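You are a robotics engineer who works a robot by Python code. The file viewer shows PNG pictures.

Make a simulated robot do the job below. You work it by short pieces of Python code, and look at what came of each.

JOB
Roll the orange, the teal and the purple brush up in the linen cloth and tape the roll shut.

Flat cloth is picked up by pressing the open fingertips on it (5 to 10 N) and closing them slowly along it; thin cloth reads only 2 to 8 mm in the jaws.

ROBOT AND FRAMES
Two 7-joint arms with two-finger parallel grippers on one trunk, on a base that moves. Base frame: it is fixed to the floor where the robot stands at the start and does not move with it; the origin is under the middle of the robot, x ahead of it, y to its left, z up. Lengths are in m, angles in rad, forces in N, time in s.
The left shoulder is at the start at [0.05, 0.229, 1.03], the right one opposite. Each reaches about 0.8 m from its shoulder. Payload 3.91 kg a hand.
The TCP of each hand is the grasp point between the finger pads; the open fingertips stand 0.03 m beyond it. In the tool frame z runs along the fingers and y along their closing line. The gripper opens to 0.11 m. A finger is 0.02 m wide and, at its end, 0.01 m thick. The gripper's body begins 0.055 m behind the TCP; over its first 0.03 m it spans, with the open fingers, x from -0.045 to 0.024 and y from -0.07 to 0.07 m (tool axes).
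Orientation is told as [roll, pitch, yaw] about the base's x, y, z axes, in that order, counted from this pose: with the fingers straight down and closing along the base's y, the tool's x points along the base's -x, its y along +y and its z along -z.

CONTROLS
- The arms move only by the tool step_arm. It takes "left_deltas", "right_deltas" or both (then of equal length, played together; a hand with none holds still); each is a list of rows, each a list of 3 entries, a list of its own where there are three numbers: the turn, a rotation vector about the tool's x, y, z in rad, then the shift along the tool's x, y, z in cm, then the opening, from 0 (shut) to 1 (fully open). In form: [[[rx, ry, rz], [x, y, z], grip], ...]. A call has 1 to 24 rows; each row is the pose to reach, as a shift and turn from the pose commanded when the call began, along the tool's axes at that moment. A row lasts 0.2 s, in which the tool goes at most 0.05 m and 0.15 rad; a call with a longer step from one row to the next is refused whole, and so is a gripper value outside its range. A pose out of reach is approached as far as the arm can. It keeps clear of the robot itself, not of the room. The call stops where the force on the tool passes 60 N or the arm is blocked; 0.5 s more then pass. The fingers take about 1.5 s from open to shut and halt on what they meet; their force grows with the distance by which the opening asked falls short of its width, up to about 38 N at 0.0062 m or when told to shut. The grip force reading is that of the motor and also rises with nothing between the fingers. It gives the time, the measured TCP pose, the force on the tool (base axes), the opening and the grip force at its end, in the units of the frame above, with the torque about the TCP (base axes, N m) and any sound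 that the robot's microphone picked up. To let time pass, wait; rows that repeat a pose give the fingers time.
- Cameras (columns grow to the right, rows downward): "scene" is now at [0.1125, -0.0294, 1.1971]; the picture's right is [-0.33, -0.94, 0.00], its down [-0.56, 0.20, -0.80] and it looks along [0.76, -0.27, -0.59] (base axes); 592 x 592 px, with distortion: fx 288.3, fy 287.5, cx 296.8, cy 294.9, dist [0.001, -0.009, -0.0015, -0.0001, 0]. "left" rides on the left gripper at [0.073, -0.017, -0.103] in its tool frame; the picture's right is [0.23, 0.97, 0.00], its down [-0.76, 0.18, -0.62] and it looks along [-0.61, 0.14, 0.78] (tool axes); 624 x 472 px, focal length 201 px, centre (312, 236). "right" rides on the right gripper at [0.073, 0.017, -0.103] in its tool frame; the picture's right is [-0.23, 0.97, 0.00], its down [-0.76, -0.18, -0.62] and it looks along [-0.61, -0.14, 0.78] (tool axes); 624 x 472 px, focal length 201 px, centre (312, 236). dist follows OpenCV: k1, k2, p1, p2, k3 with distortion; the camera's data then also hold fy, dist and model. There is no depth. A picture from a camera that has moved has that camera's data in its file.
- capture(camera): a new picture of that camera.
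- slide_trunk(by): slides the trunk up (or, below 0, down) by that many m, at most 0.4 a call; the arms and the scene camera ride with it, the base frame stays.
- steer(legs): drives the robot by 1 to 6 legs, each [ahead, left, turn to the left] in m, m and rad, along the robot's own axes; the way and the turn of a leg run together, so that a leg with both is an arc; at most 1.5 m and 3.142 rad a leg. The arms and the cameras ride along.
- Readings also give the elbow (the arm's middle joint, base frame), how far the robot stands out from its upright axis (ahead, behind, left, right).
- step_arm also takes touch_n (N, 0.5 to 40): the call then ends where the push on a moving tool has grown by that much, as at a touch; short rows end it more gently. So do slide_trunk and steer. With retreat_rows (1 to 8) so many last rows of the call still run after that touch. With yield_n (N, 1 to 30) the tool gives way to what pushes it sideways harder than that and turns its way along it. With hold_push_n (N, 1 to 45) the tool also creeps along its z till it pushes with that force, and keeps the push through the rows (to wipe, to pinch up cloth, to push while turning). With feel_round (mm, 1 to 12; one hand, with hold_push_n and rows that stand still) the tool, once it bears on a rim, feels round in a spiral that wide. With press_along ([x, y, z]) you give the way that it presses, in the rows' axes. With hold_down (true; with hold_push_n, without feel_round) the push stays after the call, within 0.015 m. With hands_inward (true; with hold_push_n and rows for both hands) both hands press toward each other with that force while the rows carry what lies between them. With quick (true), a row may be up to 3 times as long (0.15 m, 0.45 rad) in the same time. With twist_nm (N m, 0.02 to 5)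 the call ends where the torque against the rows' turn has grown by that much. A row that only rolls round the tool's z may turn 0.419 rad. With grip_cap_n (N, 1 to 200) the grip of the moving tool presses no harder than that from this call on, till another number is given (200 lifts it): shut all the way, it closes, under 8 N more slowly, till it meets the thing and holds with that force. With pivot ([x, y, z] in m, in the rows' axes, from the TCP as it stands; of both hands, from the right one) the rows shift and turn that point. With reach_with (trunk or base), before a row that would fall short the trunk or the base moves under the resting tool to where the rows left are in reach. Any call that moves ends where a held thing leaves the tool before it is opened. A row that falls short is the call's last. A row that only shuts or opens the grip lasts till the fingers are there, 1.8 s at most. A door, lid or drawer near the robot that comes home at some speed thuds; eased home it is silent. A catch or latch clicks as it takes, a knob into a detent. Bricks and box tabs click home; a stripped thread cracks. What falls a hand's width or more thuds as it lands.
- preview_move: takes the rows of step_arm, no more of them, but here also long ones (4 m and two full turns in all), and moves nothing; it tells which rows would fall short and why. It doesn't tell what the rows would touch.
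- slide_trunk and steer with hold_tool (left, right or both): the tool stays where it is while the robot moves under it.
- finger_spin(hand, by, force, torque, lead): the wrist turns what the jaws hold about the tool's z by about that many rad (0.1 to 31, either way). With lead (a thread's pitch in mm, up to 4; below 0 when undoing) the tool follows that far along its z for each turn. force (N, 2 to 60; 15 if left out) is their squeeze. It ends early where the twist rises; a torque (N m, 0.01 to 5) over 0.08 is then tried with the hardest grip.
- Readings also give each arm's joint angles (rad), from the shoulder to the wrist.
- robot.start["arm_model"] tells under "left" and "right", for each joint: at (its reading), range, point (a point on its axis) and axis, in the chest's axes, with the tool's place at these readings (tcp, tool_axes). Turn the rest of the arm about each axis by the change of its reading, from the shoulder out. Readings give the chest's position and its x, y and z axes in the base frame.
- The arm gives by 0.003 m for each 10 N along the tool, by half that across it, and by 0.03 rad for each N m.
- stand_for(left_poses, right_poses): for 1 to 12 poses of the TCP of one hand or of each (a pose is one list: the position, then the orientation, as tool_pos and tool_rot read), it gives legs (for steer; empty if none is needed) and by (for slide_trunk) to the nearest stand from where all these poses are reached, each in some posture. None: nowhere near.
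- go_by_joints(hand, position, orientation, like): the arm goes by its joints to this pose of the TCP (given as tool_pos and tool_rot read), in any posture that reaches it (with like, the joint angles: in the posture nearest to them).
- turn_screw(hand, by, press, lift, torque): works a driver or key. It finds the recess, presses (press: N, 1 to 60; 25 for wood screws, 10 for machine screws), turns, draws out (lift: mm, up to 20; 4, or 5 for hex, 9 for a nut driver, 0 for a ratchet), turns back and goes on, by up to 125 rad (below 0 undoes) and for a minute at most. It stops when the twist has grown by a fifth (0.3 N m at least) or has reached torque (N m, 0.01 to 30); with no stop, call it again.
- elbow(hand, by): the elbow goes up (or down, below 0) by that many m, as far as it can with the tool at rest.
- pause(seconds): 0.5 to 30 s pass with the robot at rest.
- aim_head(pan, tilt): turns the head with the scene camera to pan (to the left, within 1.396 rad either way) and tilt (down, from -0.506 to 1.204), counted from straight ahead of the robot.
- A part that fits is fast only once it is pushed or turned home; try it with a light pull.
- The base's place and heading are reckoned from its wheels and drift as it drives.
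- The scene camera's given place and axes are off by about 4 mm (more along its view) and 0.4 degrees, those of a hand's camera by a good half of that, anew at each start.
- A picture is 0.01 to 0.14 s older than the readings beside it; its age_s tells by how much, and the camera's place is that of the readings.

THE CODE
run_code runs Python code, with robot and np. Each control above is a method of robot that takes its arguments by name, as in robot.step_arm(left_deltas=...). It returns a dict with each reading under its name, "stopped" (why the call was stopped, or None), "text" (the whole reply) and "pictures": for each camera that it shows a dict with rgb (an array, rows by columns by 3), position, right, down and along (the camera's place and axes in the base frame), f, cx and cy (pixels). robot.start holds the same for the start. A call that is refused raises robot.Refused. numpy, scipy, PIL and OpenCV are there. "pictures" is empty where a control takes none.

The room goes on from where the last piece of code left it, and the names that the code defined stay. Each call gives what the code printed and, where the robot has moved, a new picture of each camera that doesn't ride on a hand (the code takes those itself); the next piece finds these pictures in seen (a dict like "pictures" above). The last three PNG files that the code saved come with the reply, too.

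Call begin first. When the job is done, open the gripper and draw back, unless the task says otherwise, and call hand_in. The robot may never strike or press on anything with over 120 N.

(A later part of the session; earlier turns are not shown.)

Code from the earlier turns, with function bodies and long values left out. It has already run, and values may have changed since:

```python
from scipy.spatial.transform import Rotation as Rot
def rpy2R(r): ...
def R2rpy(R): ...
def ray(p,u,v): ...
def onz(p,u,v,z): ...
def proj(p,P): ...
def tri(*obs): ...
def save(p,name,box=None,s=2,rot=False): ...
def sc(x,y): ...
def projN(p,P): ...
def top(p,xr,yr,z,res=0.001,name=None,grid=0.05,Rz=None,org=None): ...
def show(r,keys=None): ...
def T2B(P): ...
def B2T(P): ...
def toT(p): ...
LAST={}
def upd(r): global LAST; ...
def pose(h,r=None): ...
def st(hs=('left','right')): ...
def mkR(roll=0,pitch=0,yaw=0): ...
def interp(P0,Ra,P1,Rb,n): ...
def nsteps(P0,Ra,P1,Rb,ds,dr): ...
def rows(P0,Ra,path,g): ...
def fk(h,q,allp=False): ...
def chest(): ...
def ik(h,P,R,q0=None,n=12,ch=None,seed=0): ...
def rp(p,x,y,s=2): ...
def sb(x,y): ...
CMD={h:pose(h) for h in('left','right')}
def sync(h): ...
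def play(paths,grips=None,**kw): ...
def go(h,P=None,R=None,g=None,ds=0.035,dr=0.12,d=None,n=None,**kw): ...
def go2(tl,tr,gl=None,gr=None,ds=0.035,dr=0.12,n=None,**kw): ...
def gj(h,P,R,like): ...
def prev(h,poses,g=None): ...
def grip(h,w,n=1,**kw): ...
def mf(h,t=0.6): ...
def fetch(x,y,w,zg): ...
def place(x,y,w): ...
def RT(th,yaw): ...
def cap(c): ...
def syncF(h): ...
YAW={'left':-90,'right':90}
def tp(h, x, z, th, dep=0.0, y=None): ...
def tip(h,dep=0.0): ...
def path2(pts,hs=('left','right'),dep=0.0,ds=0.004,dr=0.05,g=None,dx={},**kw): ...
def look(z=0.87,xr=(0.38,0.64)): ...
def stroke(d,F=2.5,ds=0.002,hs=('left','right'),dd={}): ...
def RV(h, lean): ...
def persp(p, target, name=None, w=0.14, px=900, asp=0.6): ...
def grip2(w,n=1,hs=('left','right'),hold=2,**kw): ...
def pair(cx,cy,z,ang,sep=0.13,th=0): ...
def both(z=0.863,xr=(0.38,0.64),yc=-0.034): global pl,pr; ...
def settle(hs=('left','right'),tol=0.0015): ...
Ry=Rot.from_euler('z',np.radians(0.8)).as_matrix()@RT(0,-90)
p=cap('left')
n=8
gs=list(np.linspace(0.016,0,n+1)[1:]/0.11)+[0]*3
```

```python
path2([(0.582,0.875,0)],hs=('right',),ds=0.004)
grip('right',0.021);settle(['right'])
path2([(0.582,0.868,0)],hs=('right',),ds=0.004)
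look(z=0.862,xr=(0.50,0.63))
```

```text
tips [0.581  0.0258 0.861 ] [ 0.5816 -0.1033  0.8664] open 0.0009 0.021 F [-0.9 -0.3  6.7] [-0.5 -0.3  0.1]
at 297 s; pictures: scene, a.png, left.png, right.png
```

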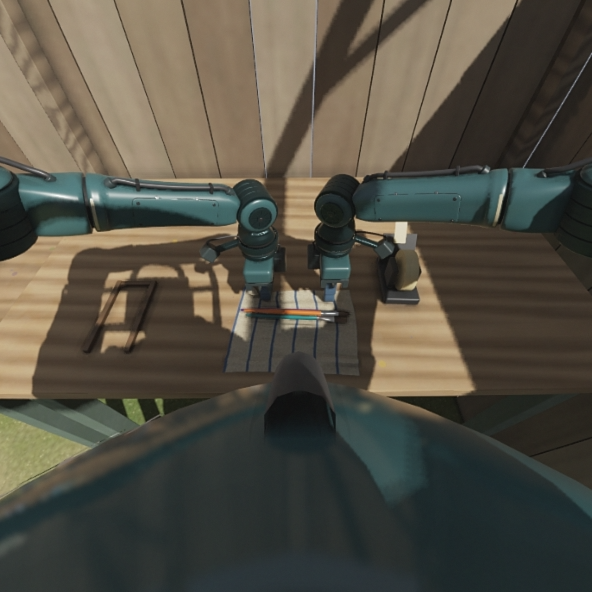

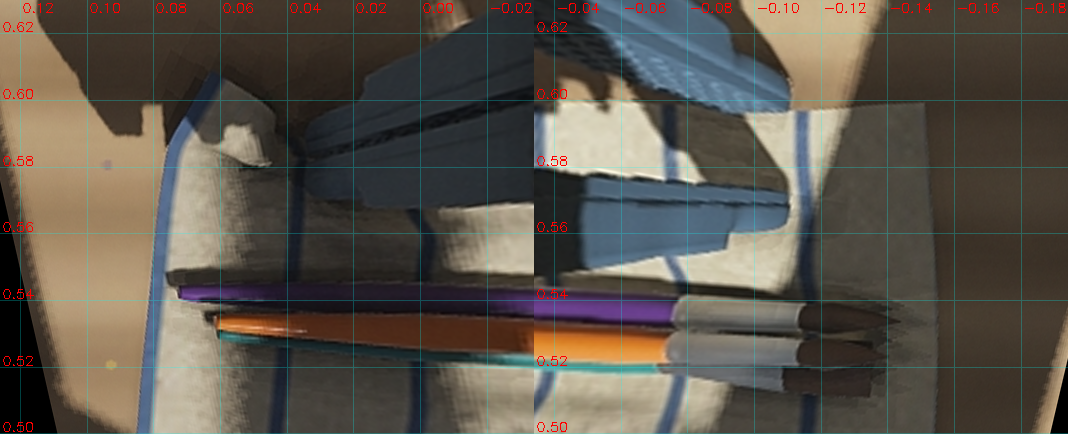

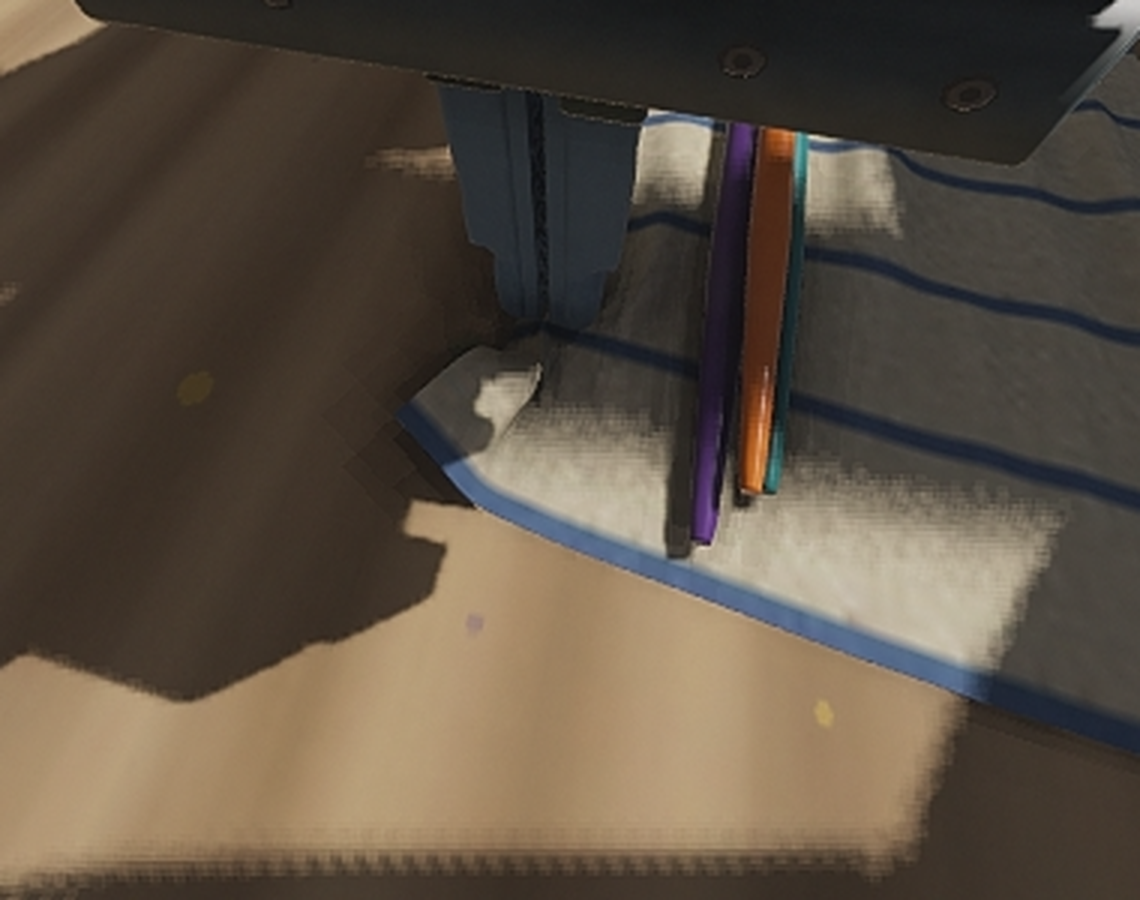

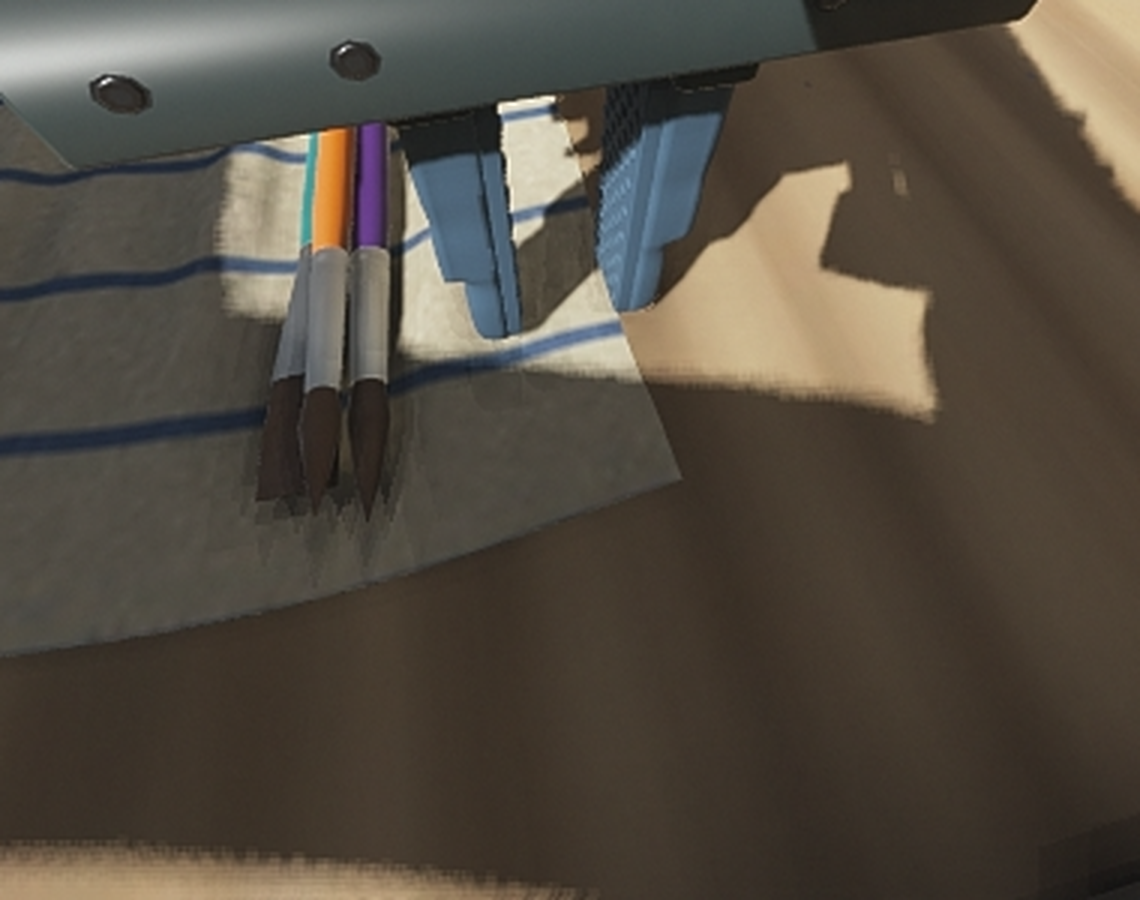

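```python
path2([(0.5835,0.8635,0)],hs=('right',),ds=0.002)
r=play({'right':[CMD['right']]*8},hold_push_n=6);syncF('right');st(['right'])
gs=list(np.linspace(0.021,0,11)[1:]/0.11)+[0]*3
r=play({'right':[CMD['right']]*len(gs)},{'right':gs},hold_push_n=6,grip_cap_n=20);settle();st()
syncF('right')
look(z=0.862,xr=(0.50,0.63))
```

```text
right pos [ 0.5852 -0.1035  0.8918] rpy [0.003 0.004 1.571] F [-0.7 -1.2  5. ] M [-0.01 -0.05  0.  ] open 0.0209 gf 0.1
  t 299.9 stopped None
left pos [0.5808 0.0258 0.891 ] rpy [ 0.007 -0.002 -1.579] F [ 0.8 -0.8  5.1] M [-0.    0.02 -0.01] open 0.0009 gf 37.5
right pos [ 0.5843 -0.1022  0.8908] rpy [ 0.003 -0.003  1.574] F [-0.2  0.1  7.4] M [0.01 0.02 0.01] open 0.0016 gf 19.7
  t 304.8 stopped None
tips [0.581  0.0258 0.861 ] [ 0.5842 -0.1021  0.8608] open 0.0009 0.0016 F [ 0.8 -0.8  5.1] [-0.2  0.1  7.4]
at 305 s; pictures: scene, a.png, left.png, right.png
```

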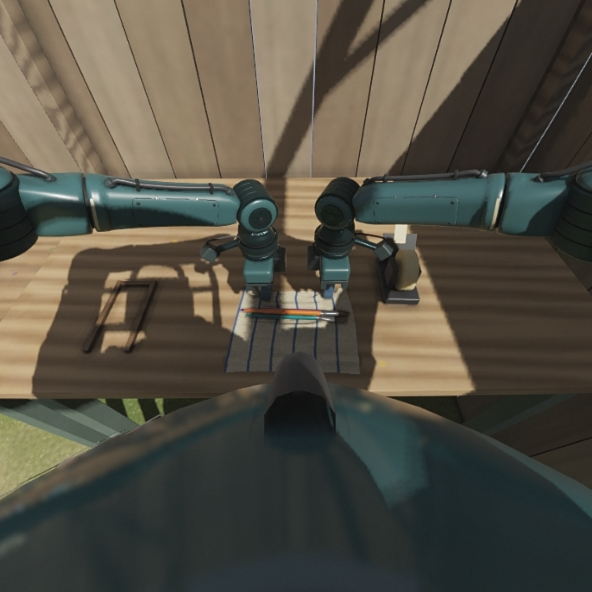

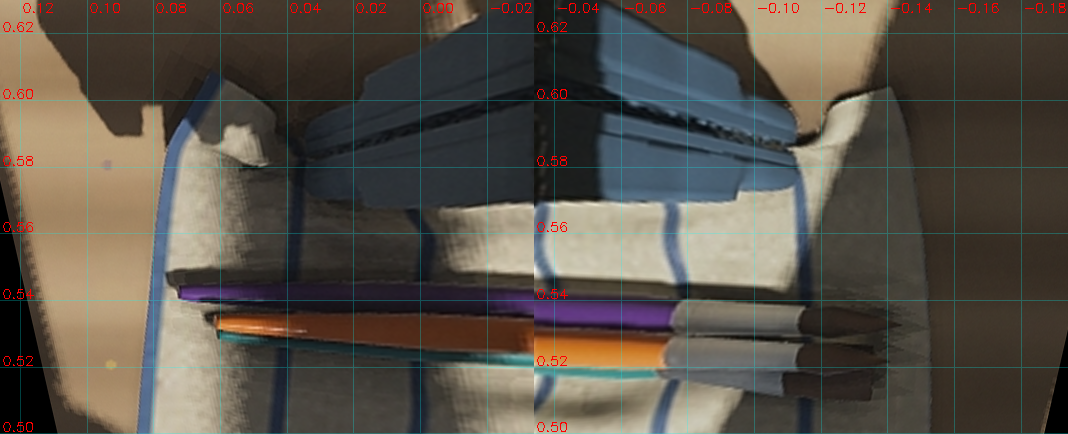

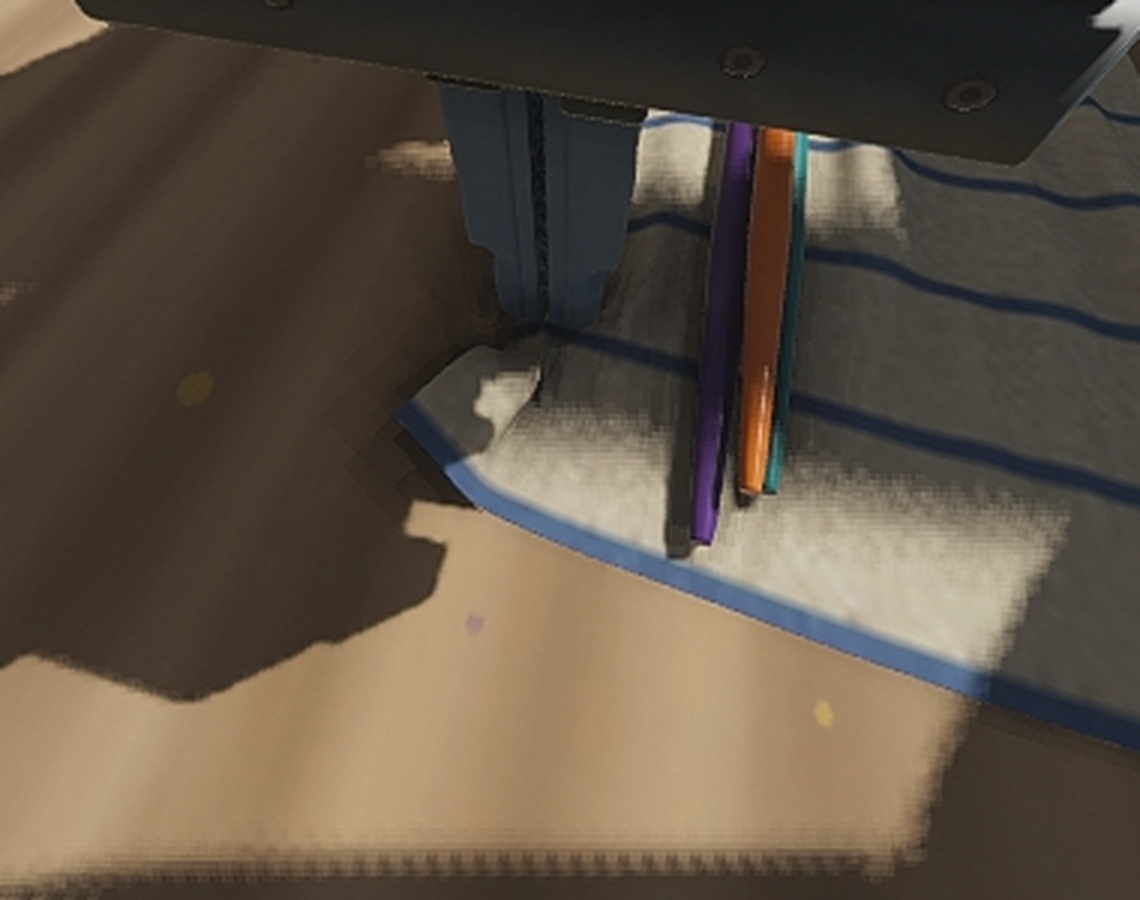

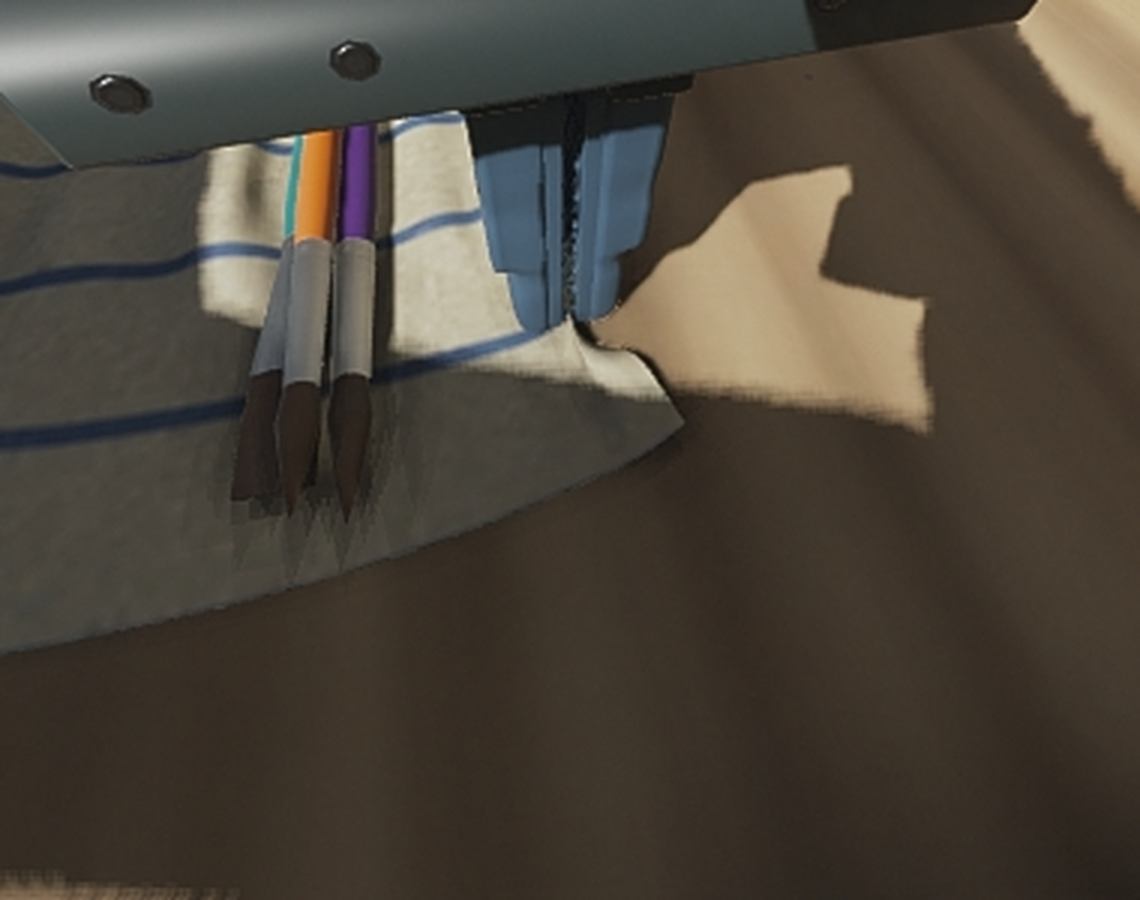

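```python
def multi(pts,dep=0.0,ds=0.003,dr=0.05,g=None,**kw):
    # pts: list of {hand:(x,z,th)}
    hs=list(pts[0]);paths={h:[] for h in hs};cur={h:CMD[h] for h in hs};o=np.array([0,0,0.03-dep])
    for pt in pts:
        T={h:tp(h,*pt[h],dep) for h in hs}
        n=max(nsteps(cur[h][0]+cur[h][1]@o,cur[h][1],T[h][0]+T[h][1]@o,T[h][1],ds,dr) for h in hs)
        for h in hs:
            seg=interp(cur[h][0]+cur[h][1]@o,cur[h][1],T[h][0]+T[h][1]@o,T[h][1],n)
            paths[h]+=[(P-R@o,R) for P,R in seg];cur[h]=T[h]
    return play(paths,{h:g for h in hs},**kw)
YY={'left':0.025,'right':-0.1005}
syncF('left');syncF('right')
multi([{'left':(0.580,0.868,0),'right':(0.583,0.869,0)},
       {'left':(0.575,0.880,-3),'right':(0.576,0.883,-3)},
       {'left':(0.563,0.891,-10),'right':(0.561,0.897,-10)},
       {'left':(0.547,0.897,-20),'right':(0.541,0.904,-20)}])
look(z=0.87,xr=(0.46,0.61))
```

```text
tips [0.548  0.0253 0.8971] [ 0.5403 -0.1011  0.9039] open 0.0009 0.0017 F [ 0.8 -0.5 -0.2] [-0.6  0.7 -0.7]
at 311 s; pictures: scene, a.png, left.png, right.png
```

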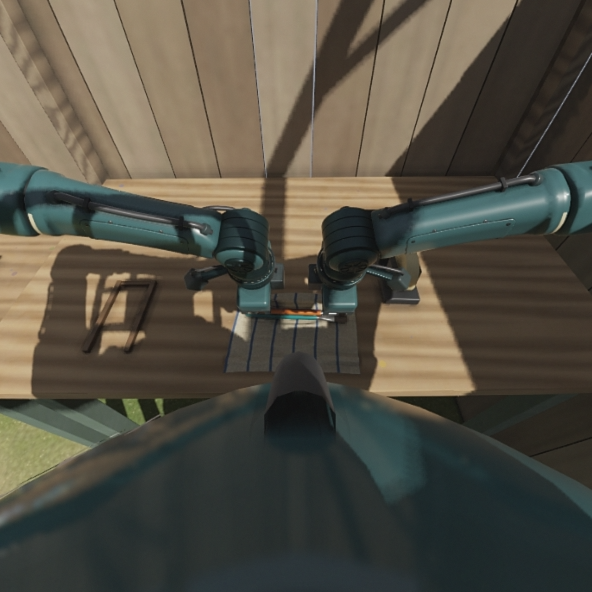

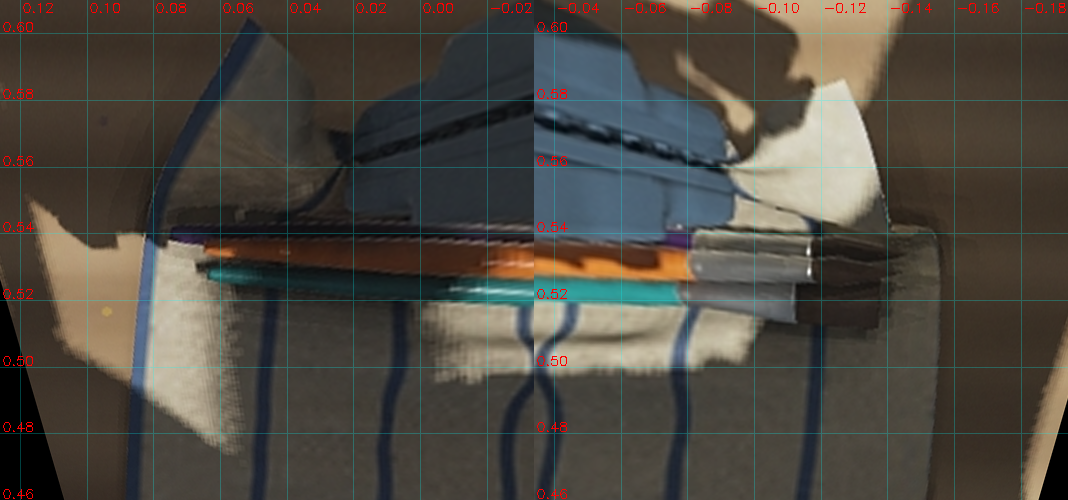

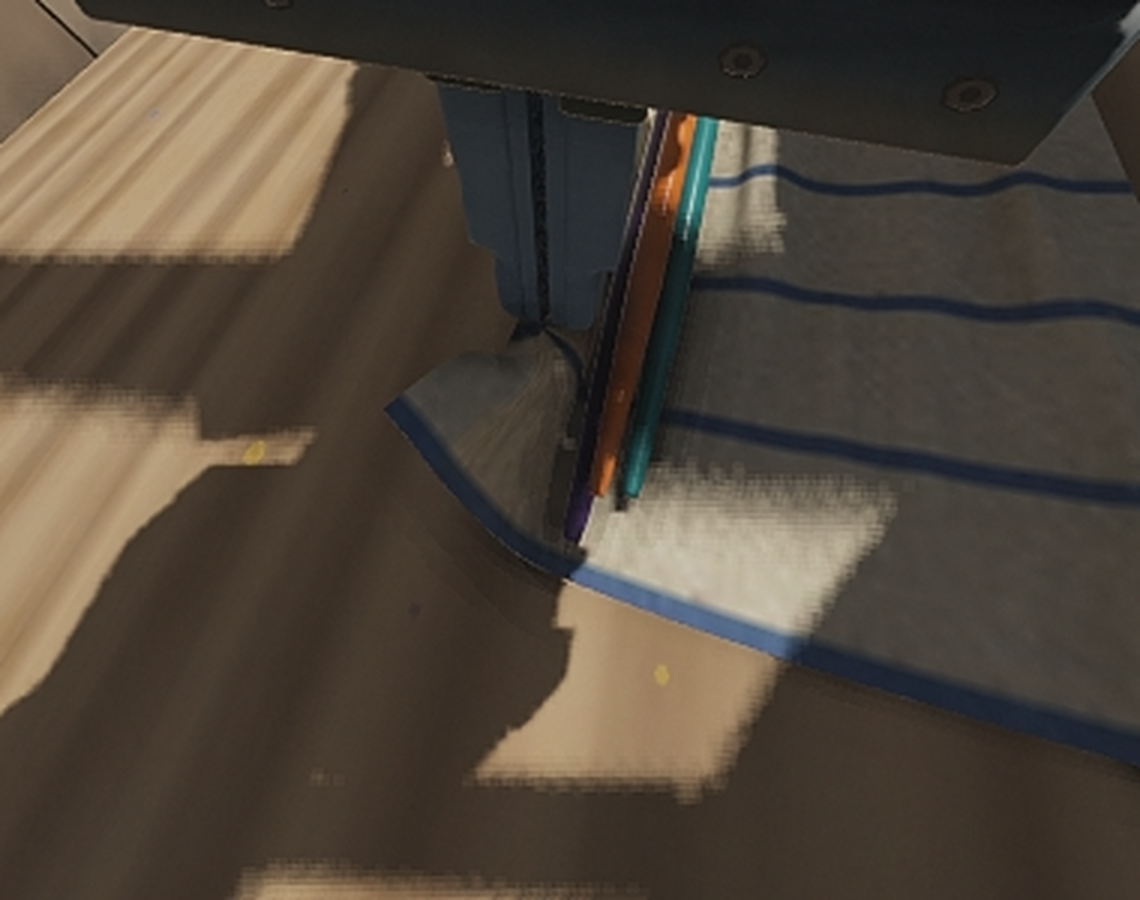

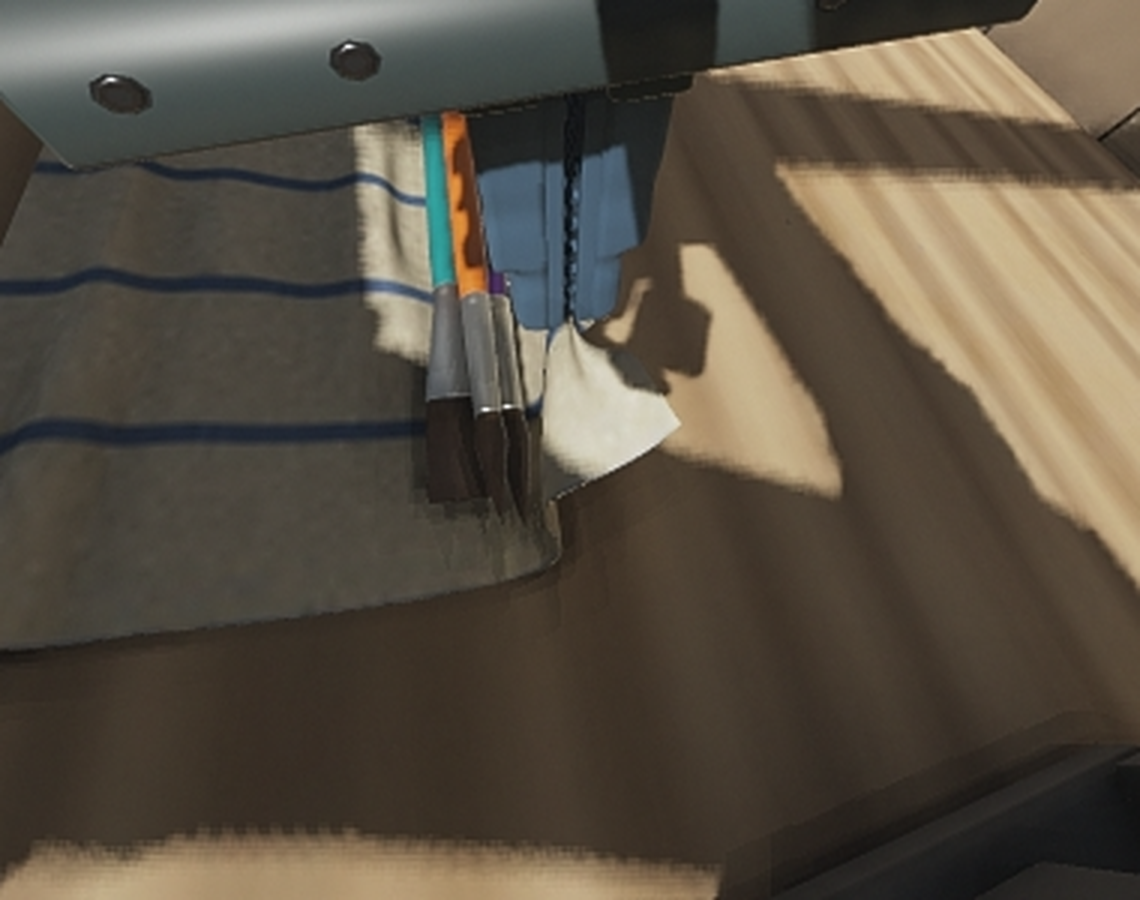

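```python
multi([{'left':(0.533,0.897,-32),'right':(0.524,0.901,-32)},
       {'left':(0.522,0.891,-45),'right':(0.511,0.892,-45)},
       {'left':(0.516,0.884,-52),'right':(0.505,0.882,-52)}])
look(z=0.87,xr=(0.46,0.61));print(B2T(LAST['left_elbow']),B2T(LAST['right_elbow']),LAST['left_joint angles'],LAST['right_joint angles'])
```

```text
tips [0.5167 0.0261 0.8832] [ 0.5035 -0.1011  0.8822] open 0.0009 0.0017 F [ 0.3 -0.6 -0.2] [0.7 0.4 0.3]
[0.44533104 0.27538094 1.1546    ] [ 0.44443369 -0.34899466  1.1447    ] [1.463, 0.332, -2.18, 2.206, 0.279, -1.618, 0.614] [1.433, 0.316, -2.173, 2.225, 0.272, -1.669, 0.62]
at 315 s; pictures: scene, a.png, left.png, right.png
```

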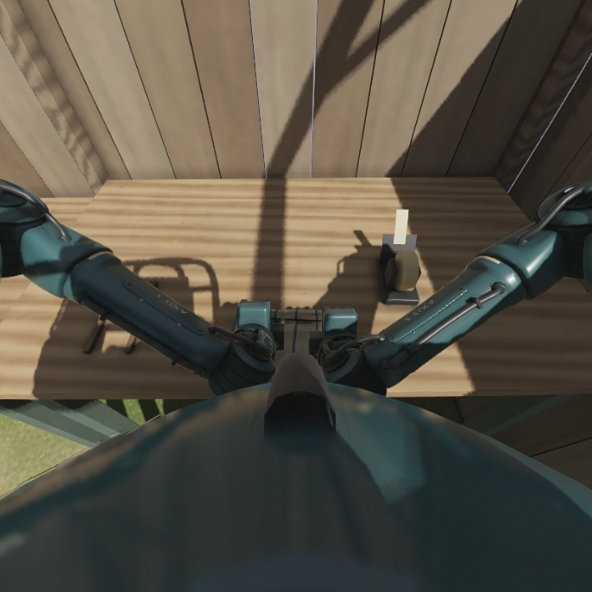

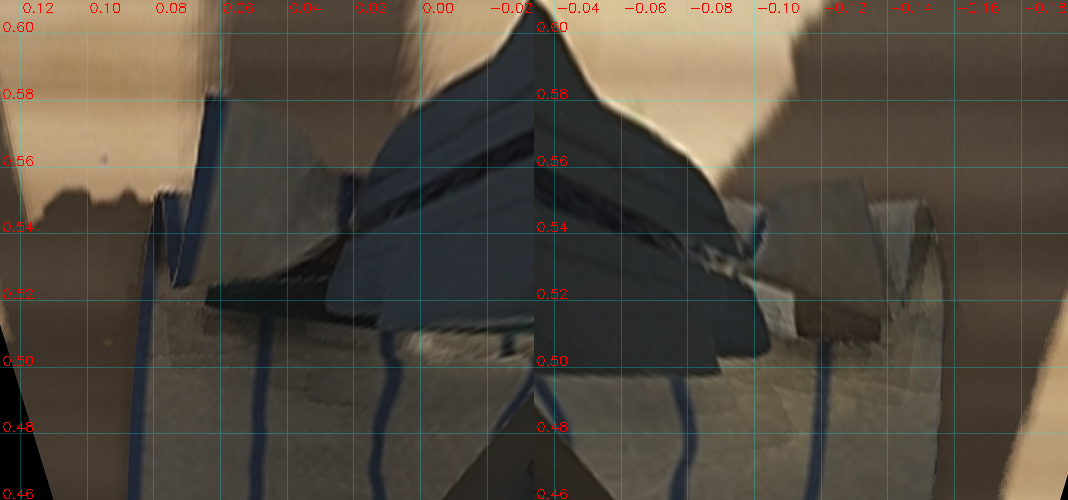

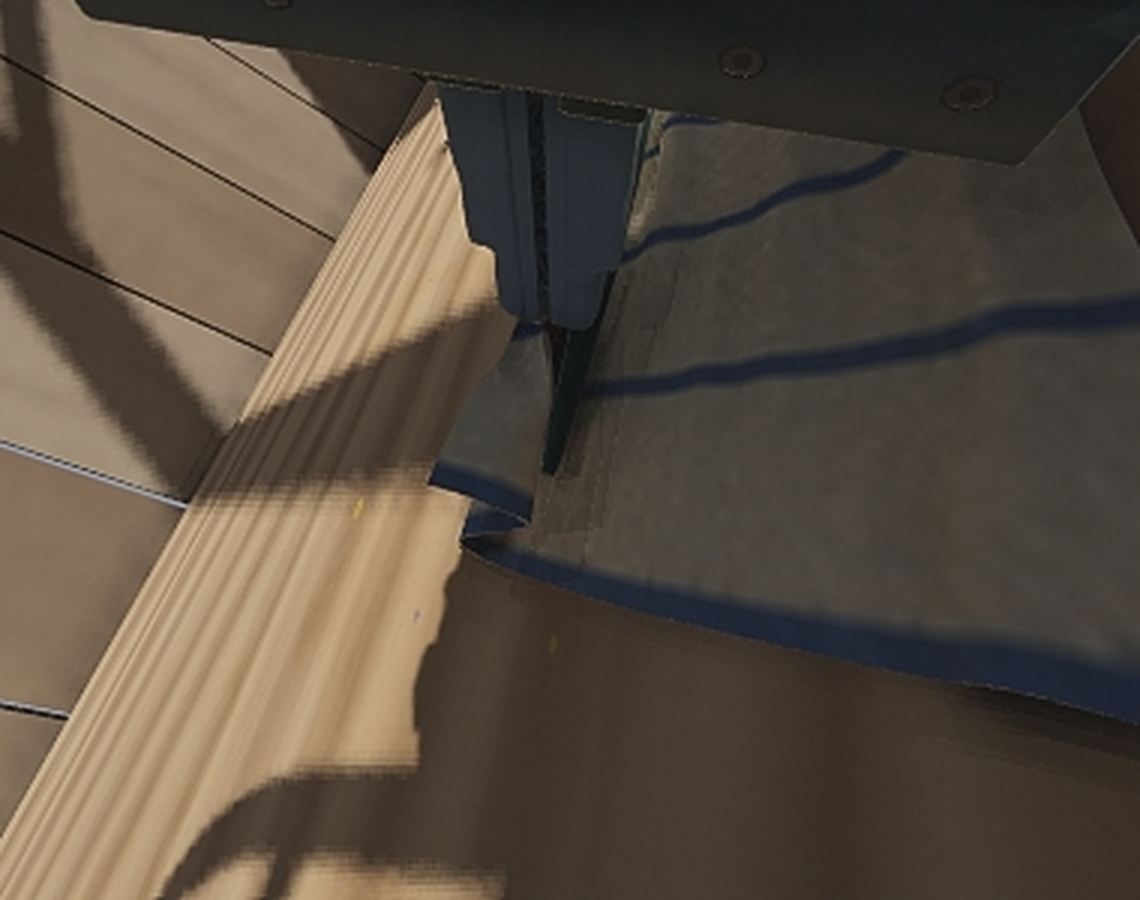

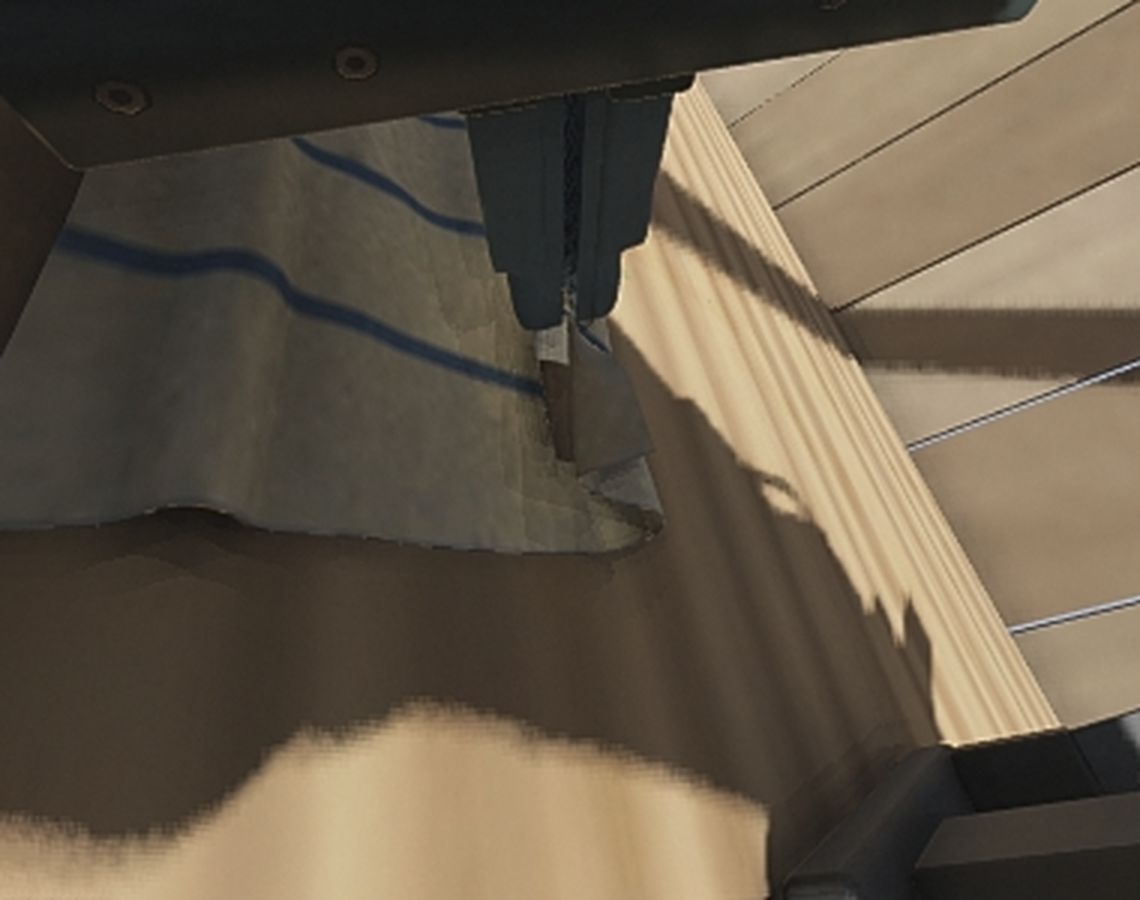

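```python
multi([{'left':(0.508,0.878,-52),'right':(0.501,0.877,-52)}],ds=0.002)
grip('left',0.013,n=3);settle(['left'])
multi([{'left':(0.497,0.886,-52)},{'left':(0.49,0.91,-35)}],ds=0.005)
go('left',*tp('left',0.52,0.925,0,y=0.055),g=0.07/0.11);settle(['left'])
look(z=0.875,xr=(0.46,0.61))
```

```text
tips [0.5202 0.0562 0.9238] [ 0.501  -0.1018  0.8775] open 0.0696 0.0017 F [-0.2 -0.  -0.1] [-0.2  0.5  0.3]
at 322 s; pictures: scene, a.png, left.png, right.png
```

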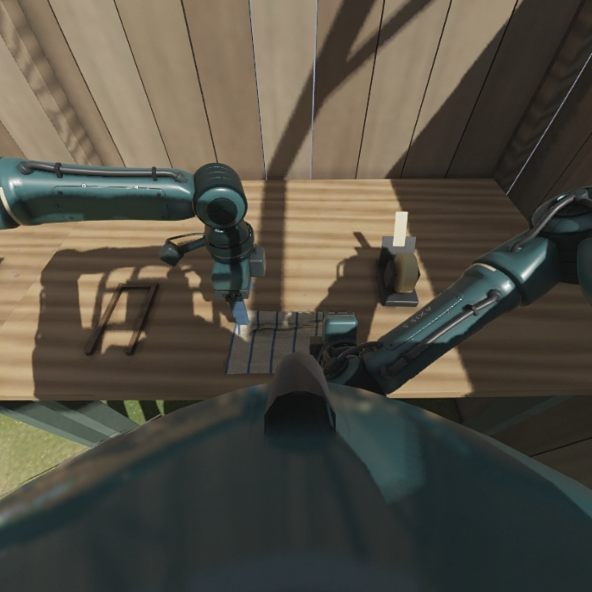

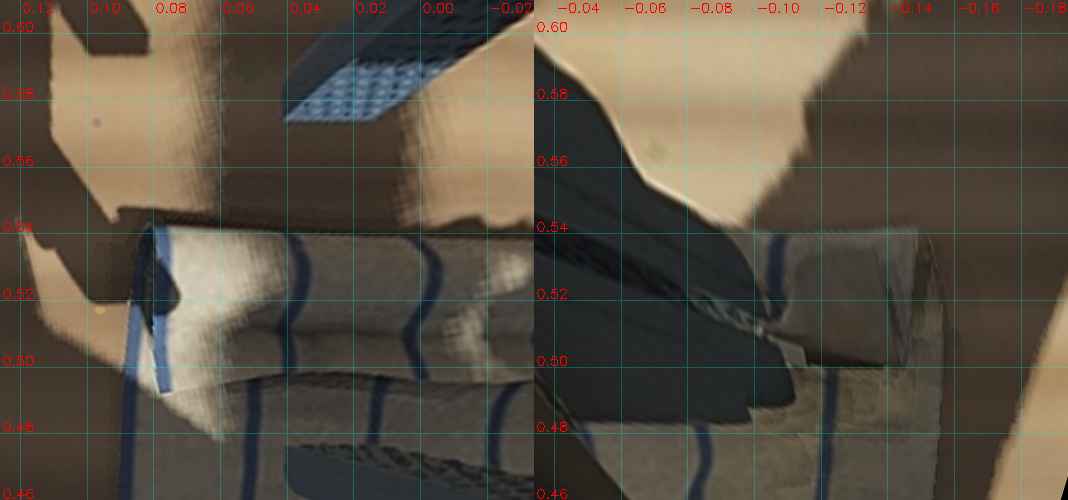

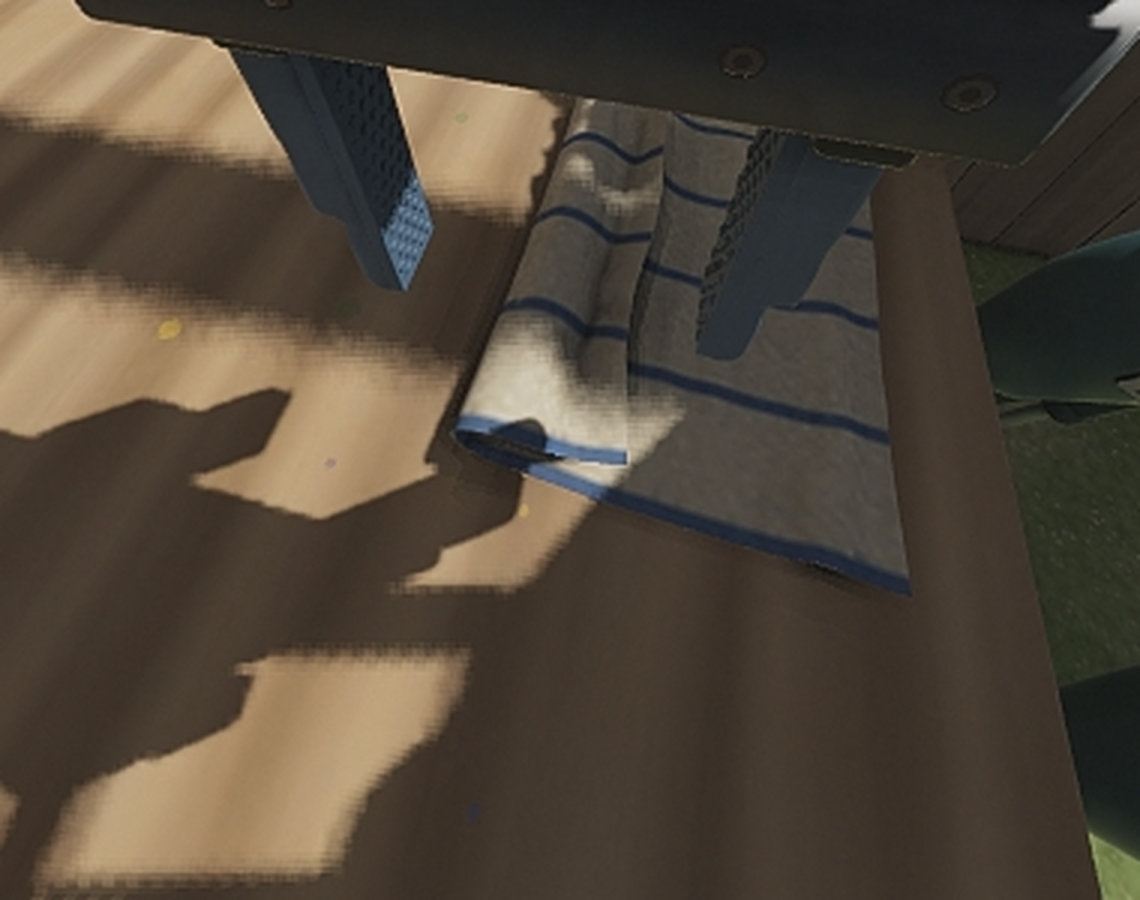

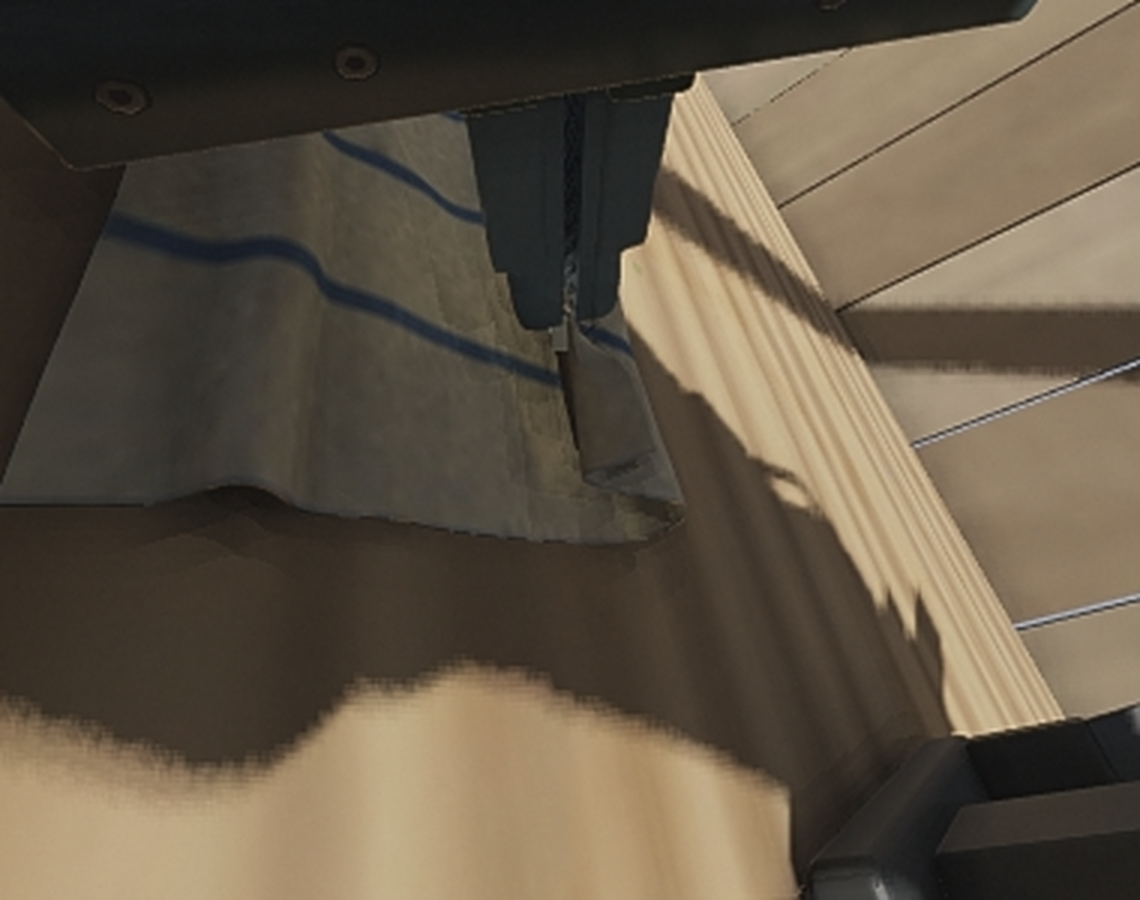

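```python
grip('right',0.013,n=3);settle(['right'])
multi([{'right':(0.49,0.885,-52)},{'right':(0.483,0.91,-35)}],ds=0.005)
go('right',*tp('right',0.52,0.925,0,y=-0.125),g=0.07/0.11);settle(['right'])
look(z=0.872,xr=(0.40,0.58))
```

```text
tips [0.5202 0.0562 0.9238] [ 0.5201 -0.1261  0.9238] open 0.0696 0.0704 F [ 0.2 -0.5  0.1] [-0.6  0.3 -0.4]
at 328 s; pictures: scene, a.png, left.png, right.png
```

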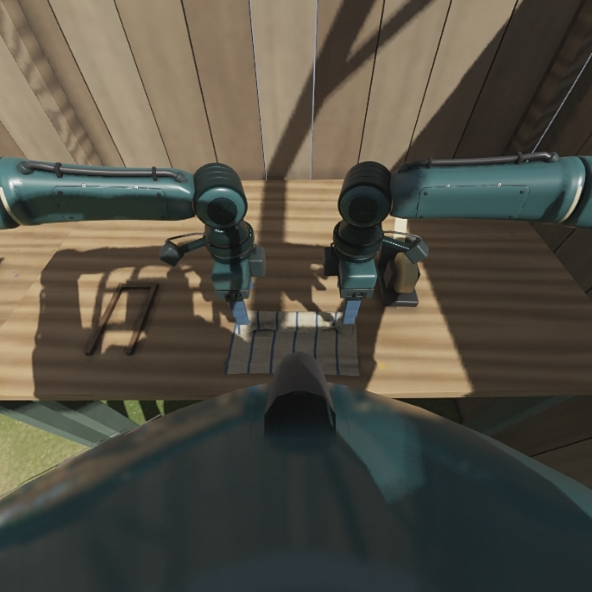

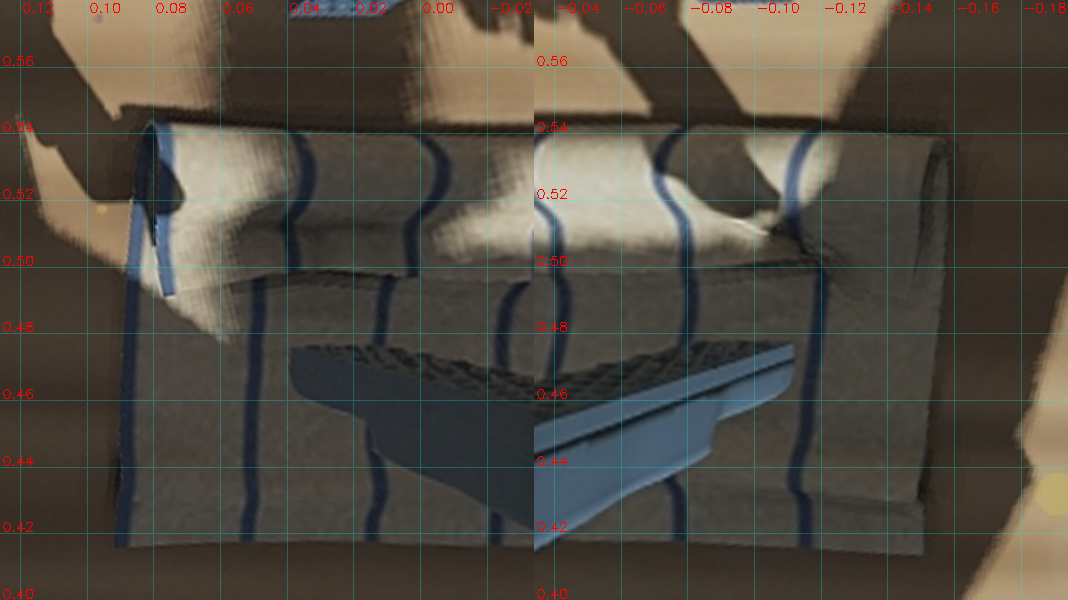

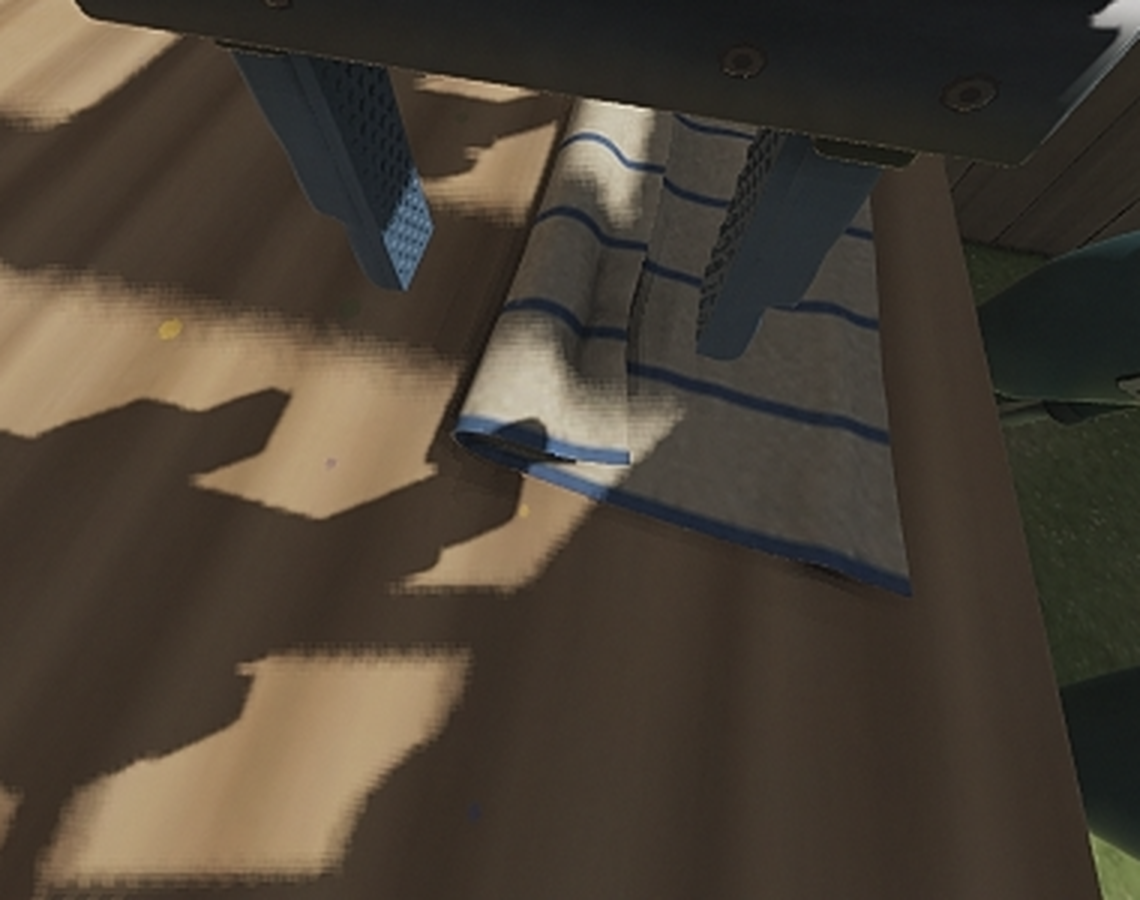

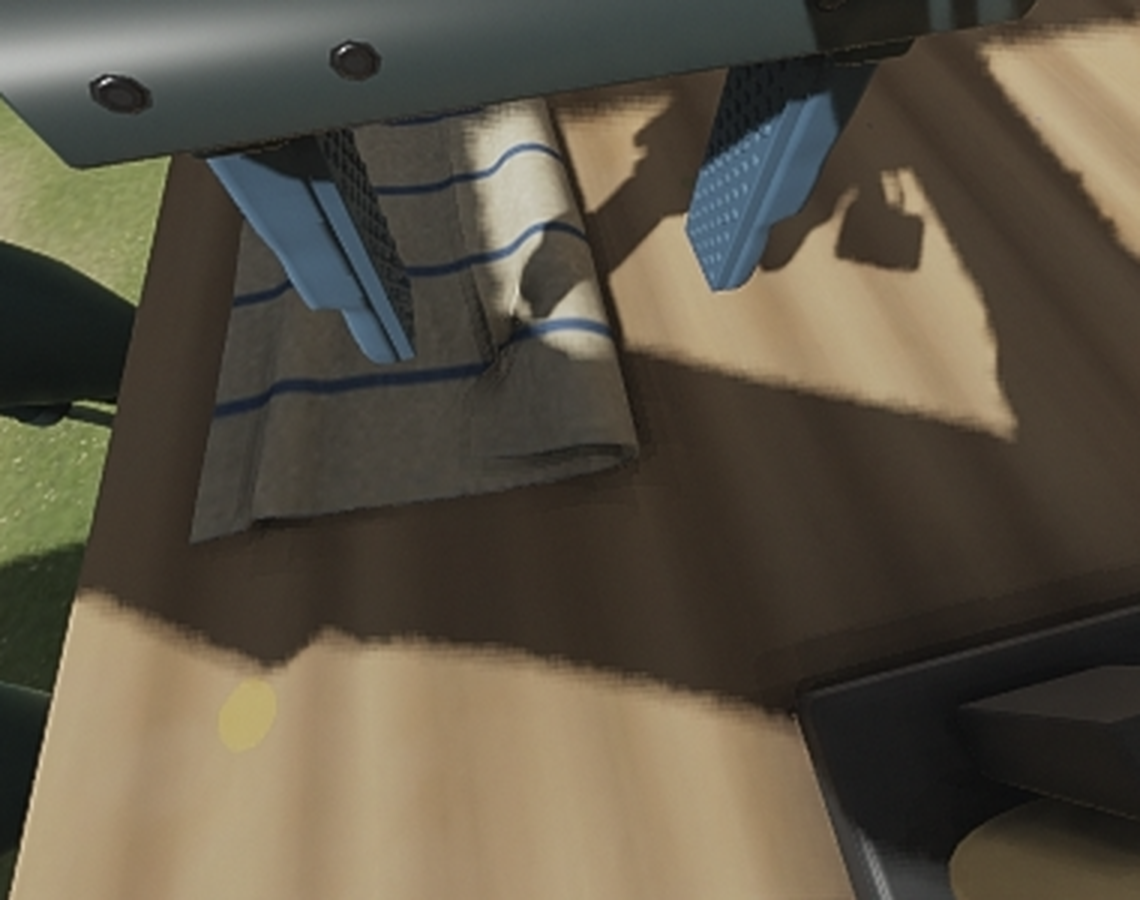

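```python
LEAN=10
def tp(h,x,z,th,dep=0.0,y=None,lean=None):
    s=1 if h=='left' else -1
    ln=LEAN if lean is None else lean
    R=Rot.from_euler('y',np.radians(th)).as_matrix()@Rot.from_euler('x',-s*np.radians(ln)).as_matrix()@RT(0,YAW[h])
    return np.array([x,YY[h] if y is None else y,z])-(0.03-dep)*R[:,2],R
YY={'left':0.011,'right':-0.085}
go2(tp('left',0.5285,0.90,0),tp('right',0.5285,0.90,0),gl=0.033/0.11,gr=0.033/0.11,ds=0.01,grip_cap_n=200);settle()
path2([(0.5285,0.882,0)],ds=0.005)
look(z=0.868,xr=(0.46,0.58))
```

```text
tips [0.5271 0.011  0.8818] [ 0.527  -0.0866  0.8794] open 0.0325 0.0333 F [-0.3 -0.6  0.3] [ 0.2 -0.4  0. ]
at 331 s; pictures: scene, a.png, left.png, right.png
```

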